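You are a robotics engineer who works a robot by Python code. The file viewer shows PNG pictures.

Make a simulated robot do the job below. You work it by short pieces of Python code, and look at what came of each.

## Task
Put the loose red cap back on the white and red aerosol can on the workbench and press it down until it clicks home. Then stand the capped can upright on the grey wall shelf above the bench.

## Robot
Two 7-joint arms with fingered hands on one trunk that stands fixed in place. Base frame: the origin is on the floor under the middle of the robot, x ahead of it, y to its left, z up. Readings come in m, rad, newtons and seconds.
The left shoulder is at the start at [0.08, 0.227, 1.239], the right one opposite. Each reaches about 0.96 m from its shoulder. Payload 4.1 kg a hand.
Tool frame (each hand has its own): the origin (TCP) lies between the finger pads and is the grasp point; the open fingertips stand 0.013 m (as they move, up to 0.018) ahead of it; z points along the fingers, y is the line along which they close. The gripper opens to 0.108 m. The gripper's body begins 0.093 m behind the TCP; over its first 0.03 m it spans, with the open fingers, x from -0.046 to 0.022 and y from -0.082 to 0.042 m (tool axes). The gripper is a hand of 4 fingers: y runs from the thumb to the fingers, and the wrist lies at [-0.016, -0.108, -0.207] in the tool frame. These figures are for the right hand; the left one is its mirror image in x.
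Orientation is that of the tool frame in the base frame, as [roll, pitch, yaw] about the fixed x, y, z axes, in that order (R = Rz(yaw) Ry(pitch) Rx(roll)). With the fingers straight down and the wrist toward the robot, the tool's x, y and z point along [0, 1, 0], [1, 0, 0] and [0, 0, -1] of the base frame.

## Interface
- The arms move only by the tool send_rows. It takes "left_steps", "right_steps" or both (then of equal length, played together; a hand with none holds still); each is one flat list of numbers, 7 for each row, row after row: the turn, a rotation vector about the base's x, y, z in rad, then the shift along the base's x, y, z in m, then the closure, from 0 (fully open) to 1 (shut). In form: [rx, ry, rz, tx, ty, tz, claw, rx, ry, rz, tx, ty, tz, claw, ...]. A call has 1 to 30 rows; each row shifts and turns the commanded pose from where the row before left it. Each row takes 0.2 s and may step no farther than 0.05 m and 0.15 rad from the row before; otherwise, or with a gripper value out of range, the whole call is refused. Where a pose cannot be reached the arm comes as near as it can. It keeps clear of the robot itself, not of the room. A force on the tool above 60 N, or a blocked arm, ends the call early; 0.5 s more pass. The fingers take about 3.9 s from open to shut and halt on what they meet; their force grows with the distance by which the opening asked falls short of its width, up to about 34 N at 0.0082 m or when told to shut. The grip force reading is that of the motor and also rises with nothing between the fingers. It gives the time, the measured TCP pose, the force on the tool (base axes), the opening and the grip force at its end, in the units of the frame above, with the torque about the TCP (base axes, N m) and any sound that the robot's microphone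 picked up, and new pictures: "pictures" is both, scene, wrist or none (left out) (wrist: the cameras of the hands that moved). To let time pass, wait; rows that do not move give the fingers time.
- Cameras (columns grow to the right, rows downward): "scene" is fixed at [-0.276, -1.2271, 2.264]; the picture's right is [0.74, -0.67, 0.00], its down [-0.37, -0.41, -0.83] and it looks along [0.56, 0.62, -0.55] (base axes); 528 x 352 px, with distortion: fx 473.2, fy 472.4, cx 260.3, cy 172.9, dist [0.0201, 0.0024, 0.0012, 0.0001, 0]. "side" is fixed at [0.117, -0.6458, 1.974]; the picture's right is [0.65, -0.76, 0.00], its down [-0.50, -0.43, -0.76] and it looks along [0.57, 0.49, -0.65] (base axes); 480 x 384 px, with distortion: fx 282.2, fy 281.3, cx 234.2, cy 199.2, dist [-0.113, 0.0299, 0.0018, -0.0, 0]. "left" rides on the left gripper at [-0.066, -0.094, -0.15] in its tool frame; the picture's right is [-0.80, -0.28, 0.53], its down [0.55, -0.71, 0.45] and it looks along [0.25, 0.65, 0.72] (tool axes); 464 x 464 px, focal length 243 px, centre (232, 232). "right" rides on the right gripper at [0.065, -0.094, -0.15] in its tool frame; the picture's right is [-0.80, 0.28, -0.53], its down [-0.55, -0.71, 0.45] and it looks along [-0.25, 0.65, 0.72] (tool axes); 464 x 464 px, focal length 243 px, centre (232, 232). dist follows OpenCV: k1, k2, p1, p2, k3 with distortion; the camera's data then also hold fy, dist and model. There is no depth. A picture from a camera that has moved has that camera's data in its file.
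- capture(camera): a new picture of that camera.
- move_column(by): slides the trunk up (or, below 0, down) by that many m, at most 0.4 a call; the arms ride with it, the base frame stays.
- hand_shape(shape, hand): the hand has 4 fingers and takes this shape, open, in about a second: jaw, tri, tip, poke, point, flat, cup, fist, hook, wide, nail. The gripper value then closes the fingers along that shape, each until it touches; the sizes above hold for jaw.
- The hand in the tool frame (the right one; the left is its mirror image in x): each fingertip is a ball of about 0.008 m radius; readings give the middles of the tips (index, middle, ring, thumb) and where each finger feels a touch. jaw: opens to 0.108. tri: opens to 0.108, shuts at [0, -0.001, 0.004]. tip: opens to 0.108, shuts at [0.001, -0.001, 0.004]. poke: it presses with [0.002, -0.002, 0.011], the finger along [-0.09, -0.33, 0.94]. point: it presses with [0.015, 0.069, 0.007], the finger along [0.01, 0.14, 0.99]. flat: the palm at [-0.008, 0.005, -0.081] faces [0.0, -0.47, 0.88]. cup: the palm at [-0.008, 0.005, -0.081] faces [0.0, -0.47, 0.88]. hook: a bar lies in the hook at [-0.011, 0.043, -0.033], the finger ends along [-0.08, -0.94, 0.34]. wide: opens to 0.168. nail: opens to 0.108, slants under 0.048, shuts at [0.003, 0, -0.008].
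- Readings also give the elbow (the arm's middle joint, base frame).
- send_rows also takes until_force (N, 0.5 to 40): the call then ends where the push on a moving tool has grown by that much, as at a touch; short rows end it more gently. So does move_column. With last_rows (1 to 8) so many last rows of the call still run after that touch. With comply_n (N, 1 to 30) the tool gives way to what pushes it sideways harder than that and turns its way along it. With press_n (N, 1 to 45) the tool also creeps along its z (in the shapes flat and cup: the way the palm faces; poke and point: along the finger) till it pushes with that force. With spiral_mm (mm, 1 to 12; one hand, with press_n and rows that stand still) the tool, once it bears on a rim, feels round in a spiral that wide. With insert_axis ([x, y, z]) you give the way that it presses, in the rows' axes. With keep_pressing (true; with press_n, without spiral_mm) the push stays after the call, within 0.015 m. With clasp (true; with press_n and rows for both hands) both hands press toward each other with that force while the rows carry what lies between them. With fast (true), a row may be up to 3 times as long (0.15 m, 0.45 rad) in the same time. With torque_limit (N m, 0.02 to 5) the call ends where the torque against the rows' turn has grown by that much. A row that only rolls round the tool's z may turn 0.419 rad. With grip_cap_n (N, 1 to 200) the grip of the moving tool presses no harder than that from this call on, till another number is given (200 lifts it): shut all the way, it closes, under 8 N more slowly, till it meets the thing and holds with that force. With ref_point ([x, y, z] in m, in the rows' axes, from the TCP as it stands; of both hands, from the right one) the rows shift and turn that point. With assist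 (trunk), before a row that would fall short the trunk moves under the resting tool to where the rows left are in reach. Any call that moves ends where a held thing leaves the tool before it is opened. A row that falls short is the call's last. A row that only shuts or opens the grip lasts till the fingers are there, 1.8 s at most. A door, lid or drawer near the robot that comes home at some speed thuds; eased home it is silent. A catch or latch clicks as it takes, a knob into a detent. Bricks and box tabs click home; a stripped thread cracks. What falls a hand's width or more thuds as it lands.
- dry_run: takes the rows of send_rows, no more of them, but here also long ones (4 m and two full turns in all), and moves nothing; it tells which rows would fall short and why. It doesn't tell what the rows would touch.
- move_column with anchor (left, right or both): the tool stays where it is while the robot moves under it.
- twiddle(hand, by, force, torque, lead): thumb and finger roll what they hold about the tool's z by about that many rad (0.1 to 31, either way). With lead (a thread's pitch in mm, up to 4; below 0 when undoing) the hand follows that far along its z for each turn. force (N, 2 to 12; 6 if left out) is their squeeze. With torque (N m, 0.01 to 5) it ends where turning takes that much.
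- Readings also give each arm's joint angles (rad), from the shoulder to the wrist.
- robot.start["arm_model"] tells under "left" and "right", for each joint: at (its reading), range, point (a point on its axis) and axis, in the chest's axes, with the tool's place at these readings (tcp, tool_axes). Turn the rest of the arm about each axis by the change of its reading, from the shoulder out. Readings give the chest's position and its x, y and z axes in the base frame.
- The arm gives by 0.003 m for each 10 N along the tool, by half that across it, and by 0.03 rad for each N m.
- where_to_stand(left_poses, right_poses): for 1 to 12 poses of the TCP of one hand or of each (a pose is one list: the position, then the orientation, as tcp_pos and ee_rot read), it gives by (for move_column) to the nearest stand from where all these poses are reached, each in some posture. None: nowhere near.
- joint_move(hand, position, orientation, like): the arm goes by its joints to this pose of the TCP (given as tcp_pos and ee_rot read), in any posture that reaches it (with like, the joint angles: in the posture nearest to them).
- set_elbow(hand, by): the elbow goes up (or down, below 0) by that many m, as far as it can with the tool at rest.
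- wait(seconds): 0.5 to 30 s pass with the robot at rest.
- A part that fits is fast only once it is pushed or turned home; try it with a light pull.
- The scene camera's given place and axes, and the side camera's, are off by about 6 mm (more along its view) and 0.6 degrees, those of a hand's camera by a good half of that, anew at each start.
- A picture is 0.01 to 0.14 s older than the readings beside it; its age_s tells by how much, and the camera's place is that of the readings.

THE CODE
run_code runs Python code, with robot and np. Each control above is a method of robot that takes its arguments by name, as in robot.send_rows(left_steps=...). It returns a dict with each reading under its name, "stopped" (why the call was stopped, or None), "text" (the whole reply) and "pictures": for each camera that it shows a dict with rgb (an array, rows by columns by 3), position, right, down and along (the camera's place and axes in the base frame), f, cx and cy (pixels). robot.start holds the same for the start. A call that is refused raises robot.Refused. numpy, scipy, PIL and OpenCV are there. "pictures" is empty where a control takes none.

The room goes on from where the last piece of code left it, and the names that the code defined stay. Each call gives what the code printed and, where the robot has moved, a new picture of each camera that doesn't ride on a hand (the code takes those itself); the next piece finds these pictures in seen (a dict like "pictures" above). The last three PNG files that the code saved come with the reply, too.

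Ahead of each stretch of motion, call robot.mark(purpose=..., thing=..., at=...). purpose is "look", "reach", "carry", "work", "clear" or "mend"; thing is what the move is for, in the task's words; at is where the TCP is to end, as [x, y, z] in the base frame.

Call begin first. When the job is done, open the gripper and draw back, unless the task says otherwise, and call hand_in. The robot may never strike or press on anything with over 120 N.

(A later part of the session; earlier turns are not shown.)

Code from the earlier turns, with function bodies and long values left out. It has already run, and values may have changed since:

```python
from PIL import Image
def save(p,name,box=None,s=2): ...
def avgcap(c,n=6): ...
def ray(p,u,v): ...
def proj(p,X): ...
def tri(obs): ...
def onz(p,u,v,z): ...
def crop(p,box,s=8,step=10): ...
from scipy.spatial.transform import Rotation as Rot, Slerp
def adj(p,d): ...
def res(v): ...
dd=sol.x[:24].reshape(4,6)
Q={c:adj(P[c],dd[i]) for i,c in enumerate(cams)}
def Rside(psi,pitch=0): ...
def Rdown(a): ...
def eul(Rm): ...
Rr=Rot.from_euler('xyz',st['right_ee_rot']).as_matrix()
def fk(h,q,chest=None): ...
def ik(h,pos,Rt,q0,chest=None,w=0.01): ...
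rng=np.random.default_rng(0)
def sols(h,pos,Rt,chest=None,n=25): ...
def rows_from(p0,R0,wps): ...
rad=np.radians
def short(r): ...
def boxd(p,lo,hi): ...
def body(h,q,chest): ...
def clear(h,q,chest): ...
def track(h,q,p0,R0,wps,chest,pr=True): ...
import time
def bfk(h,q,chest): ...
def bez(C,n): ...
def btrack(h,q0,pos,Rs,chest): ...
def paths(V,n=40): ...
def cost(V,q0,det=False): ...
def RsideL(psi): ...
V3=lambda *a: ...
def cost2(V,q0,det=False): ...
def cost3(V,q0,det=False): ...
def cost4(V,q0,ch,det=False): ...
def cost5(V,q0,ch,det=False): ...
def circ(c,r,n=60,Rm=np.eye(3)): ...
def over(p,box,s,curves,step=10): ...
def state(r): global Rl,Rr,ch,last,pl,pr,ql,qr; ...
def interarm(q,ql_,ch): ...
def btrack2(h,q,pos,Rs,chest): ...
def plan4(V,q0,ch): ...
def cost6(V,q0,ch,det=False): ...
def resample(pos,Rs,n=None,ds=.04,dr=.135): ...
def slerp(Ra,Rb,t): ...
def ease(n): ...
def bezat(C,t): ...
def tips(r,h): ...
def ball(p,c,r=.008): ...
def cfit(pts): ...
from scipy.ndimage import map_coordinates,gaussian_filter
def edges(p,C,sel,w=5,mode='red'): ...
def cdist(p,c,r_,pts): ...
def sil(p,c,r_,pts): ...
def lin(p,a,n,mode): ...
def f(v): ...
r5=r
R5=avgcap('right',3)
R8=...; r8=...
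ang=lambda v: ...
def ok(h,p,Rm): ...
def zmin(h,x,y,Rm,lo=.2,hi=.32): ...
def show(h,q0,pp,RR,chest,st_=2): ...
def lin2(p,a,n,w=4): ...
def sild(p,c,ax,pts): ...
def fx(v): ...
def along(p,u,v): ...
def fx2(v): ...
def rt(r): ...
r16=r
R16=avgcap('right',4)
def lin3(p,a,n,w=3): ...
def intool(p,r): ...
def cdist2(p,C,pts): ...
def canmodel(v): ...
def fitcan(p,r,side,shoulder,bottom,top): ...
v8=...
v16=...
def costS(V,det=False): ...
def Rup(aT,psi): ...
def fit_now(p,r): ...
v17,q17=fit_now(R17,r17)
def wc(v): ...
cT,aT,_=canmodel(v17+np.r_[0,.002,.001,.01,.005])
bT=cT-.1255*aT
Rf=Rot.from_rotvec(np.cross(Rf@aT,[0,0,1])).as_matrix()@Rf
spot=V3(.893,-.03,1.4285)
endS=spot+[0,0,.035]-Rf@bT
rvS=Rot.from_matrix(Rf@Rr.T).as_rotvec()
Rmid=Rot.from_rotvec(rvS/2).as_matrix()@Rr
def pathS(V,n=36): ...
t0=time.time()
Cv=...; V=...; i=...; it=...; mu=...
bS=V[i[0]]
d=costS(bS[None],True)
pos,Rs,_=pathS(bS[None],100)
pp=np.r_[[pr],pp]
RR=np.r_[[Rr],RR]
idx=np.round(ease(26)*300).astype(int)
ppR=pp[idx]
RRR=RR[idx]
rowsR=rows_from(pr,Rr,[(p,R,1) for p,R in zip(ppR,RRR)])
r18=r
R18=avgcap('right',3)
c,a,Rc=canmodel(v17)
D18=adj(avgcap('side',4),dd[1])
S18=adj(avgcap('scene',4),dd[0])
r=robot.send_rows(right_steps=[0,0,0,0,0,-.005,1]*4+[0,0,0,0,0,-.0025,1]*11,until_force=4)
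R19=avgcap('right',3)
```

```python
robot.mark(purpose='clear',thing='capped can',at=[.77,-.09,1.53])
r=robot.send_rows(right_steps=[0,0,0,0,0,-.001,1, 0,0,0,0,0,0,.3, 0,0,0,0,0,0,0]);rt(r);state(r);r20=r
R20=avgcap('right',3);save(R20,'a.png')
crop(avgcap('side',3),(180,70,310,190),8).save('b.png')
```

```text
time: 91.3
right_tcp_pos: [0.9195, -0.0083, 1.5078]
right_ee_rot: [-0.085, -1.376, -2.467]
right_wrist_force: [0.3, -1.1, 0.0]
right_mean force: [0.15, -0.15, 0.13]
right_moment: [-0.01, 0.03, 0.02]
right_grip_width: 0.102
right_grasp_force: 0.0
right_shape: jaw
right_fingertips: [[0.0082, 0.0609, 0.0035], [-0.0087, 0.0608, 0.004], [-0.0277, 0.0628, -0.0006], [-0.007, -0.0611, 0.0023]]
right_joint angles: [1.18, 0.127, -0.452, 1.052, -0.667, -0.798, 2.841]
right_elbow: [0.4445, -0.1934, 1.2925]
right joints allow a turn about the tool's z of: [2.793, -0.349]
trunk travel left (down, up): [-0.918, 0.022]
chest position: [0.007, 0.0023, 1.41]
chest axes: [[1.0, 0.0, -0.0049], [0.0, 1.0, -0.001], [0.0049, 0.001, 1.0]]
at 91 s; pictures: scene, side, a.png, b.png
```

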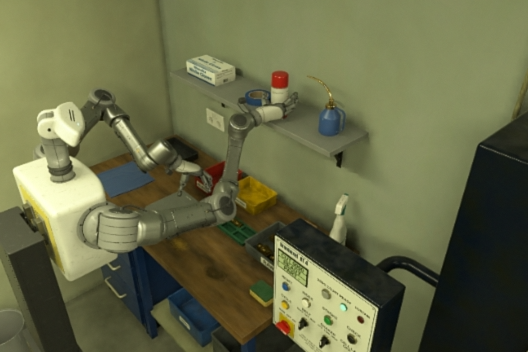

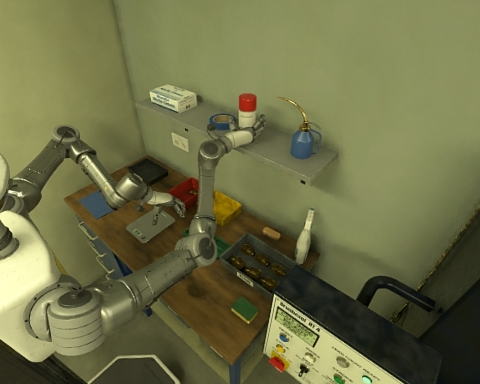

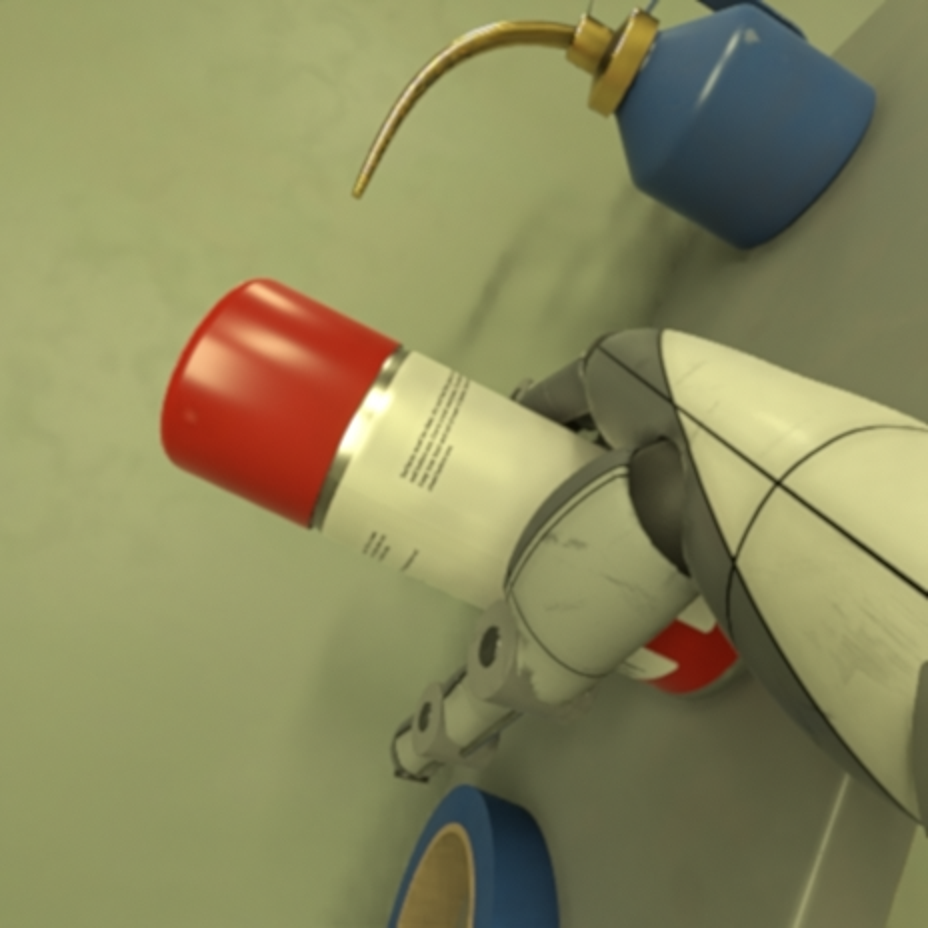

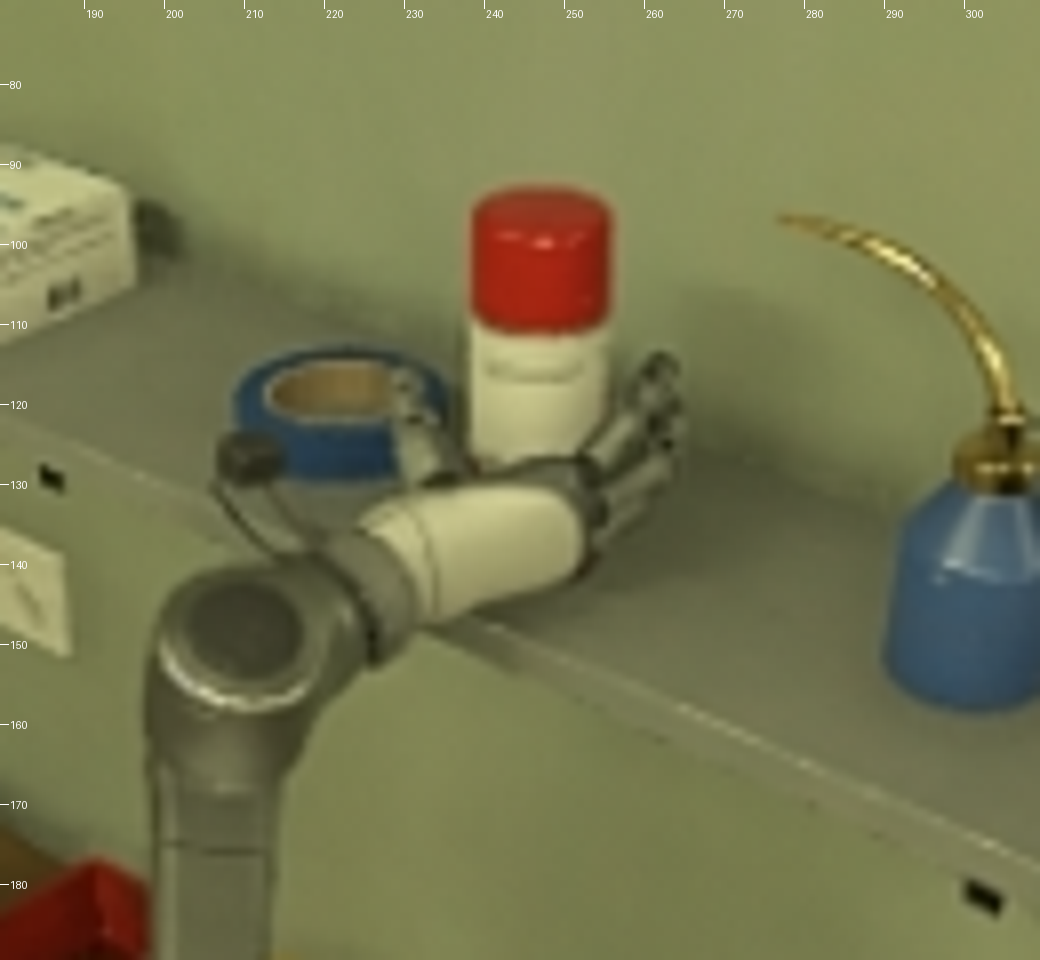

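```python
h=Rr[:,2].copy();h[2]=0;h/=np.linalg.norm(h);t=ease(11)
ppR=bezat([pr,pr-.07*h+.004*Rr[:,1]+[0,0,.008],pr-.13*h+.004*Rr[:,1]+[0,0,.012],pr-.17*h+[-.02,0,.012]],t)
rowsR=rows_from(pr,Rr,[(p,Rr,0) for p in ppR]);dr_=short(robot.dry_run(right_steps=rowsR));print(dr_,h)
if 'every row is in reach' in dr_:
    robot.mark(purpose='clear',thing='capped can',at=ppR[-1].tolist())
    r=robot.send_rows(right_steps=rowsR);rt(r);state(r);r21=r
    R21=avgcap('right',4);save(R21,'a.png')
    D21=adj(avgcap('side',4),dd[1]);S21=adj(avgcap('scene',4),dd[0])
    A=crop(Q['side'],(130,70,400,384),3,50);B=crop(D21,(130,70,400,384),3,50);im=Image.new('RGB',(A.width*2,A.height));im.paste(A,(0,0));im.paste(B,(A.width,0));im.save('b.png')
    # cap gap along the can: resting, snapped, and after the fall
    def gap(p,r,v):
        q=intool(p,r);c,a,Rc=canmodel(v);e=q['position']-c;e-=a*(e@a);e/=np.linalg.norm(e);f_=np.cross(a,e);o_=[]
        for th in (-60,-45,45,60):
            s=np.arange(-.006,.012,.0001);uv=proj(q,c+.0324*(np.cos(rad(th))*e+np.sin(rad(th))*f_)+s[:,None]*a)
            im=p['rgb'];red=map_coordinates((im[...,0]-im[...,1])/(im[...,0]+im[...,1]+1),uv.T[::-1],order=3);gr=map_coordinates(im[...,1],uv.T[::-1],order=3)
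            k=np.argmax(red>.3);g_=np.gradient(gr)[:k-20];o_.append(round((s[k]-s[np.argmin(g_)])*1000,1))
        return o_
    print('resting',gap(R5,r5,v8),'snapped',gap(R8,r8,v8),'after fall',gap(R16,r16,v16),'on shelf',gap(R20,r20,v17))
```

```text
{'every row is in reach': ''} [0.8321 0.5547 0.    ]
time: 94.5
right_tcp_pos: [0.7579, -0.1013, 1.5207]
right_ee_rot: [-0.086, -1.377, -2.466]
right_wrist_force: [-0.9, 0.1, -0.1]
right_moment: [-0.01, 0.02, 0.01]
right_grip_width: 0.102
right_grasp_force: 0.2
right_shape: jaw
right_fingertips: [[0.0082, 0.0609, 0.0035], [-0.0087, 0.0608, 0.004], [-0.0277, 0.0628, -0.0006], [-0.007, -0.0611, 0.0023]]
right_joint angles: [0.88, 0.279, -0.419, 1.876, -0.452, -1.183, 2.468]
right_elbow: [0.3995, -0.2802, 1.2002]
right joints allow a turn about the tool's z of: [1.745, -6.283]
trunk travel left (down, up): [-0.918, 0.022]
chest position: [0.0054, 0.0012, 1.4107]
chest axes: [[1.0, 0.0, -0.0044], [0.0, 1.0, -0.0005], [0.0044, 0.0005, 1.0]]
resting [np.float64(-5.1), np.float64(5.3), np.float64(5.6), np.float64(4.5)] snapped [np.float64(5.3), np.float64(4.3), np.float64(4.2), np.float64(3.6)] after fall [np.float64(3.5), np.float64(3.7), np.float64(4.1), np.float64(4.3)] on shelf [np.float64(-9.8), np.float64(3.7), np.float64(4.7), np.float64(3.9)]
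at 95 s; pictures: scene, side, a.png, b.png
```

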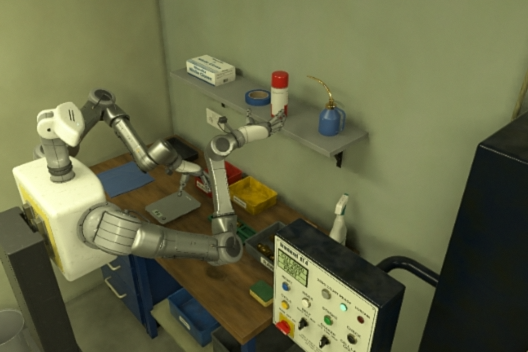

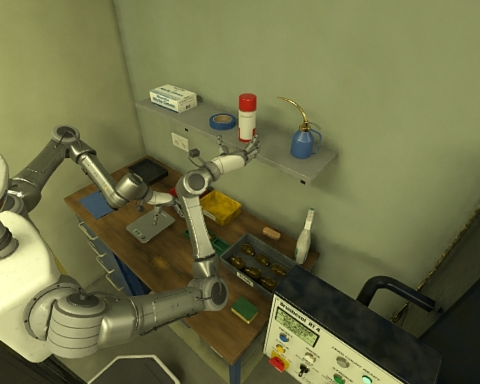

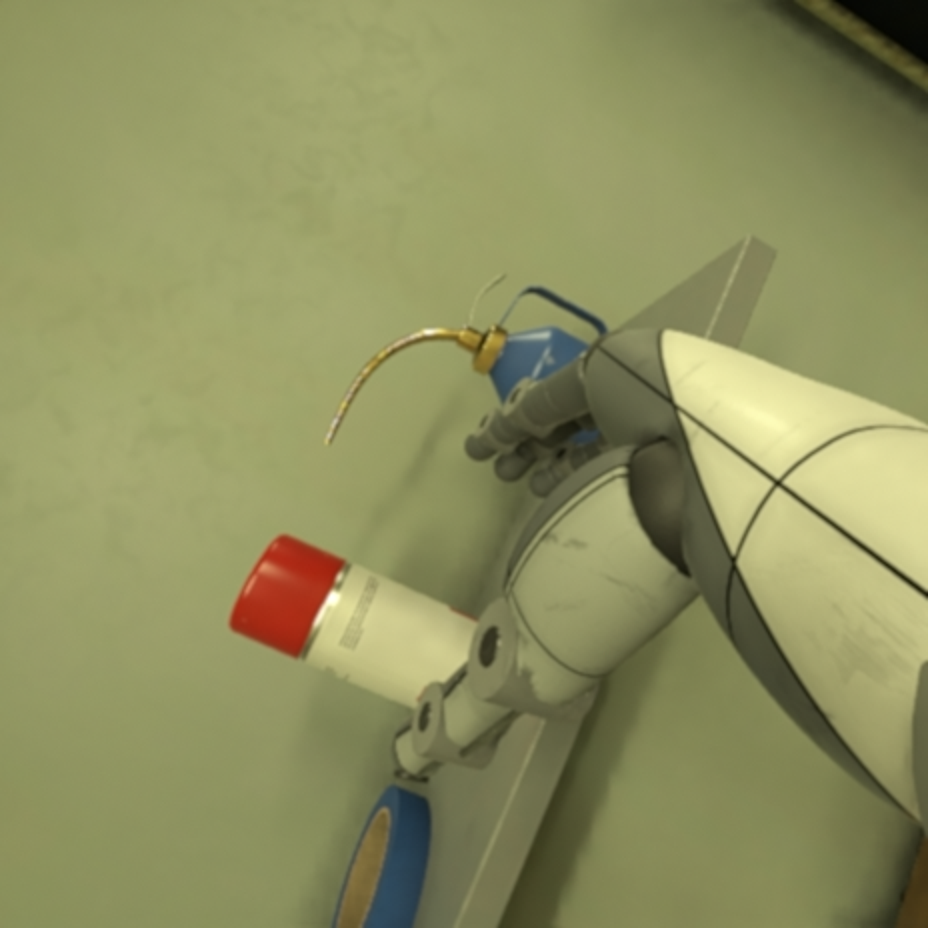

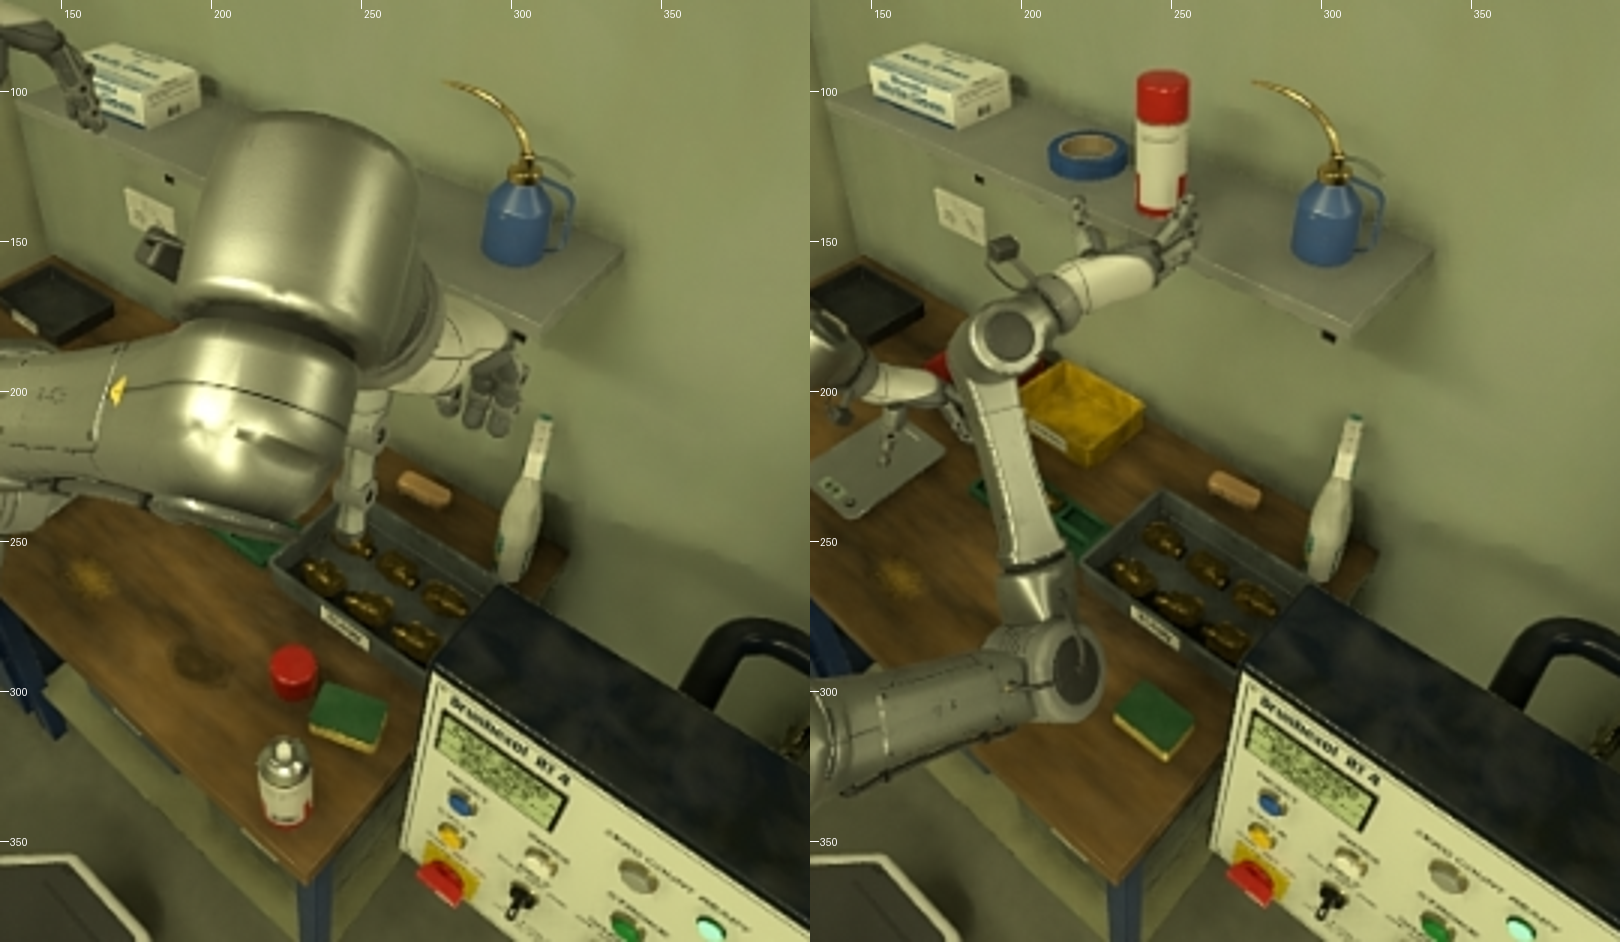

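Request:
hand_in()

```text
Handed in.
```

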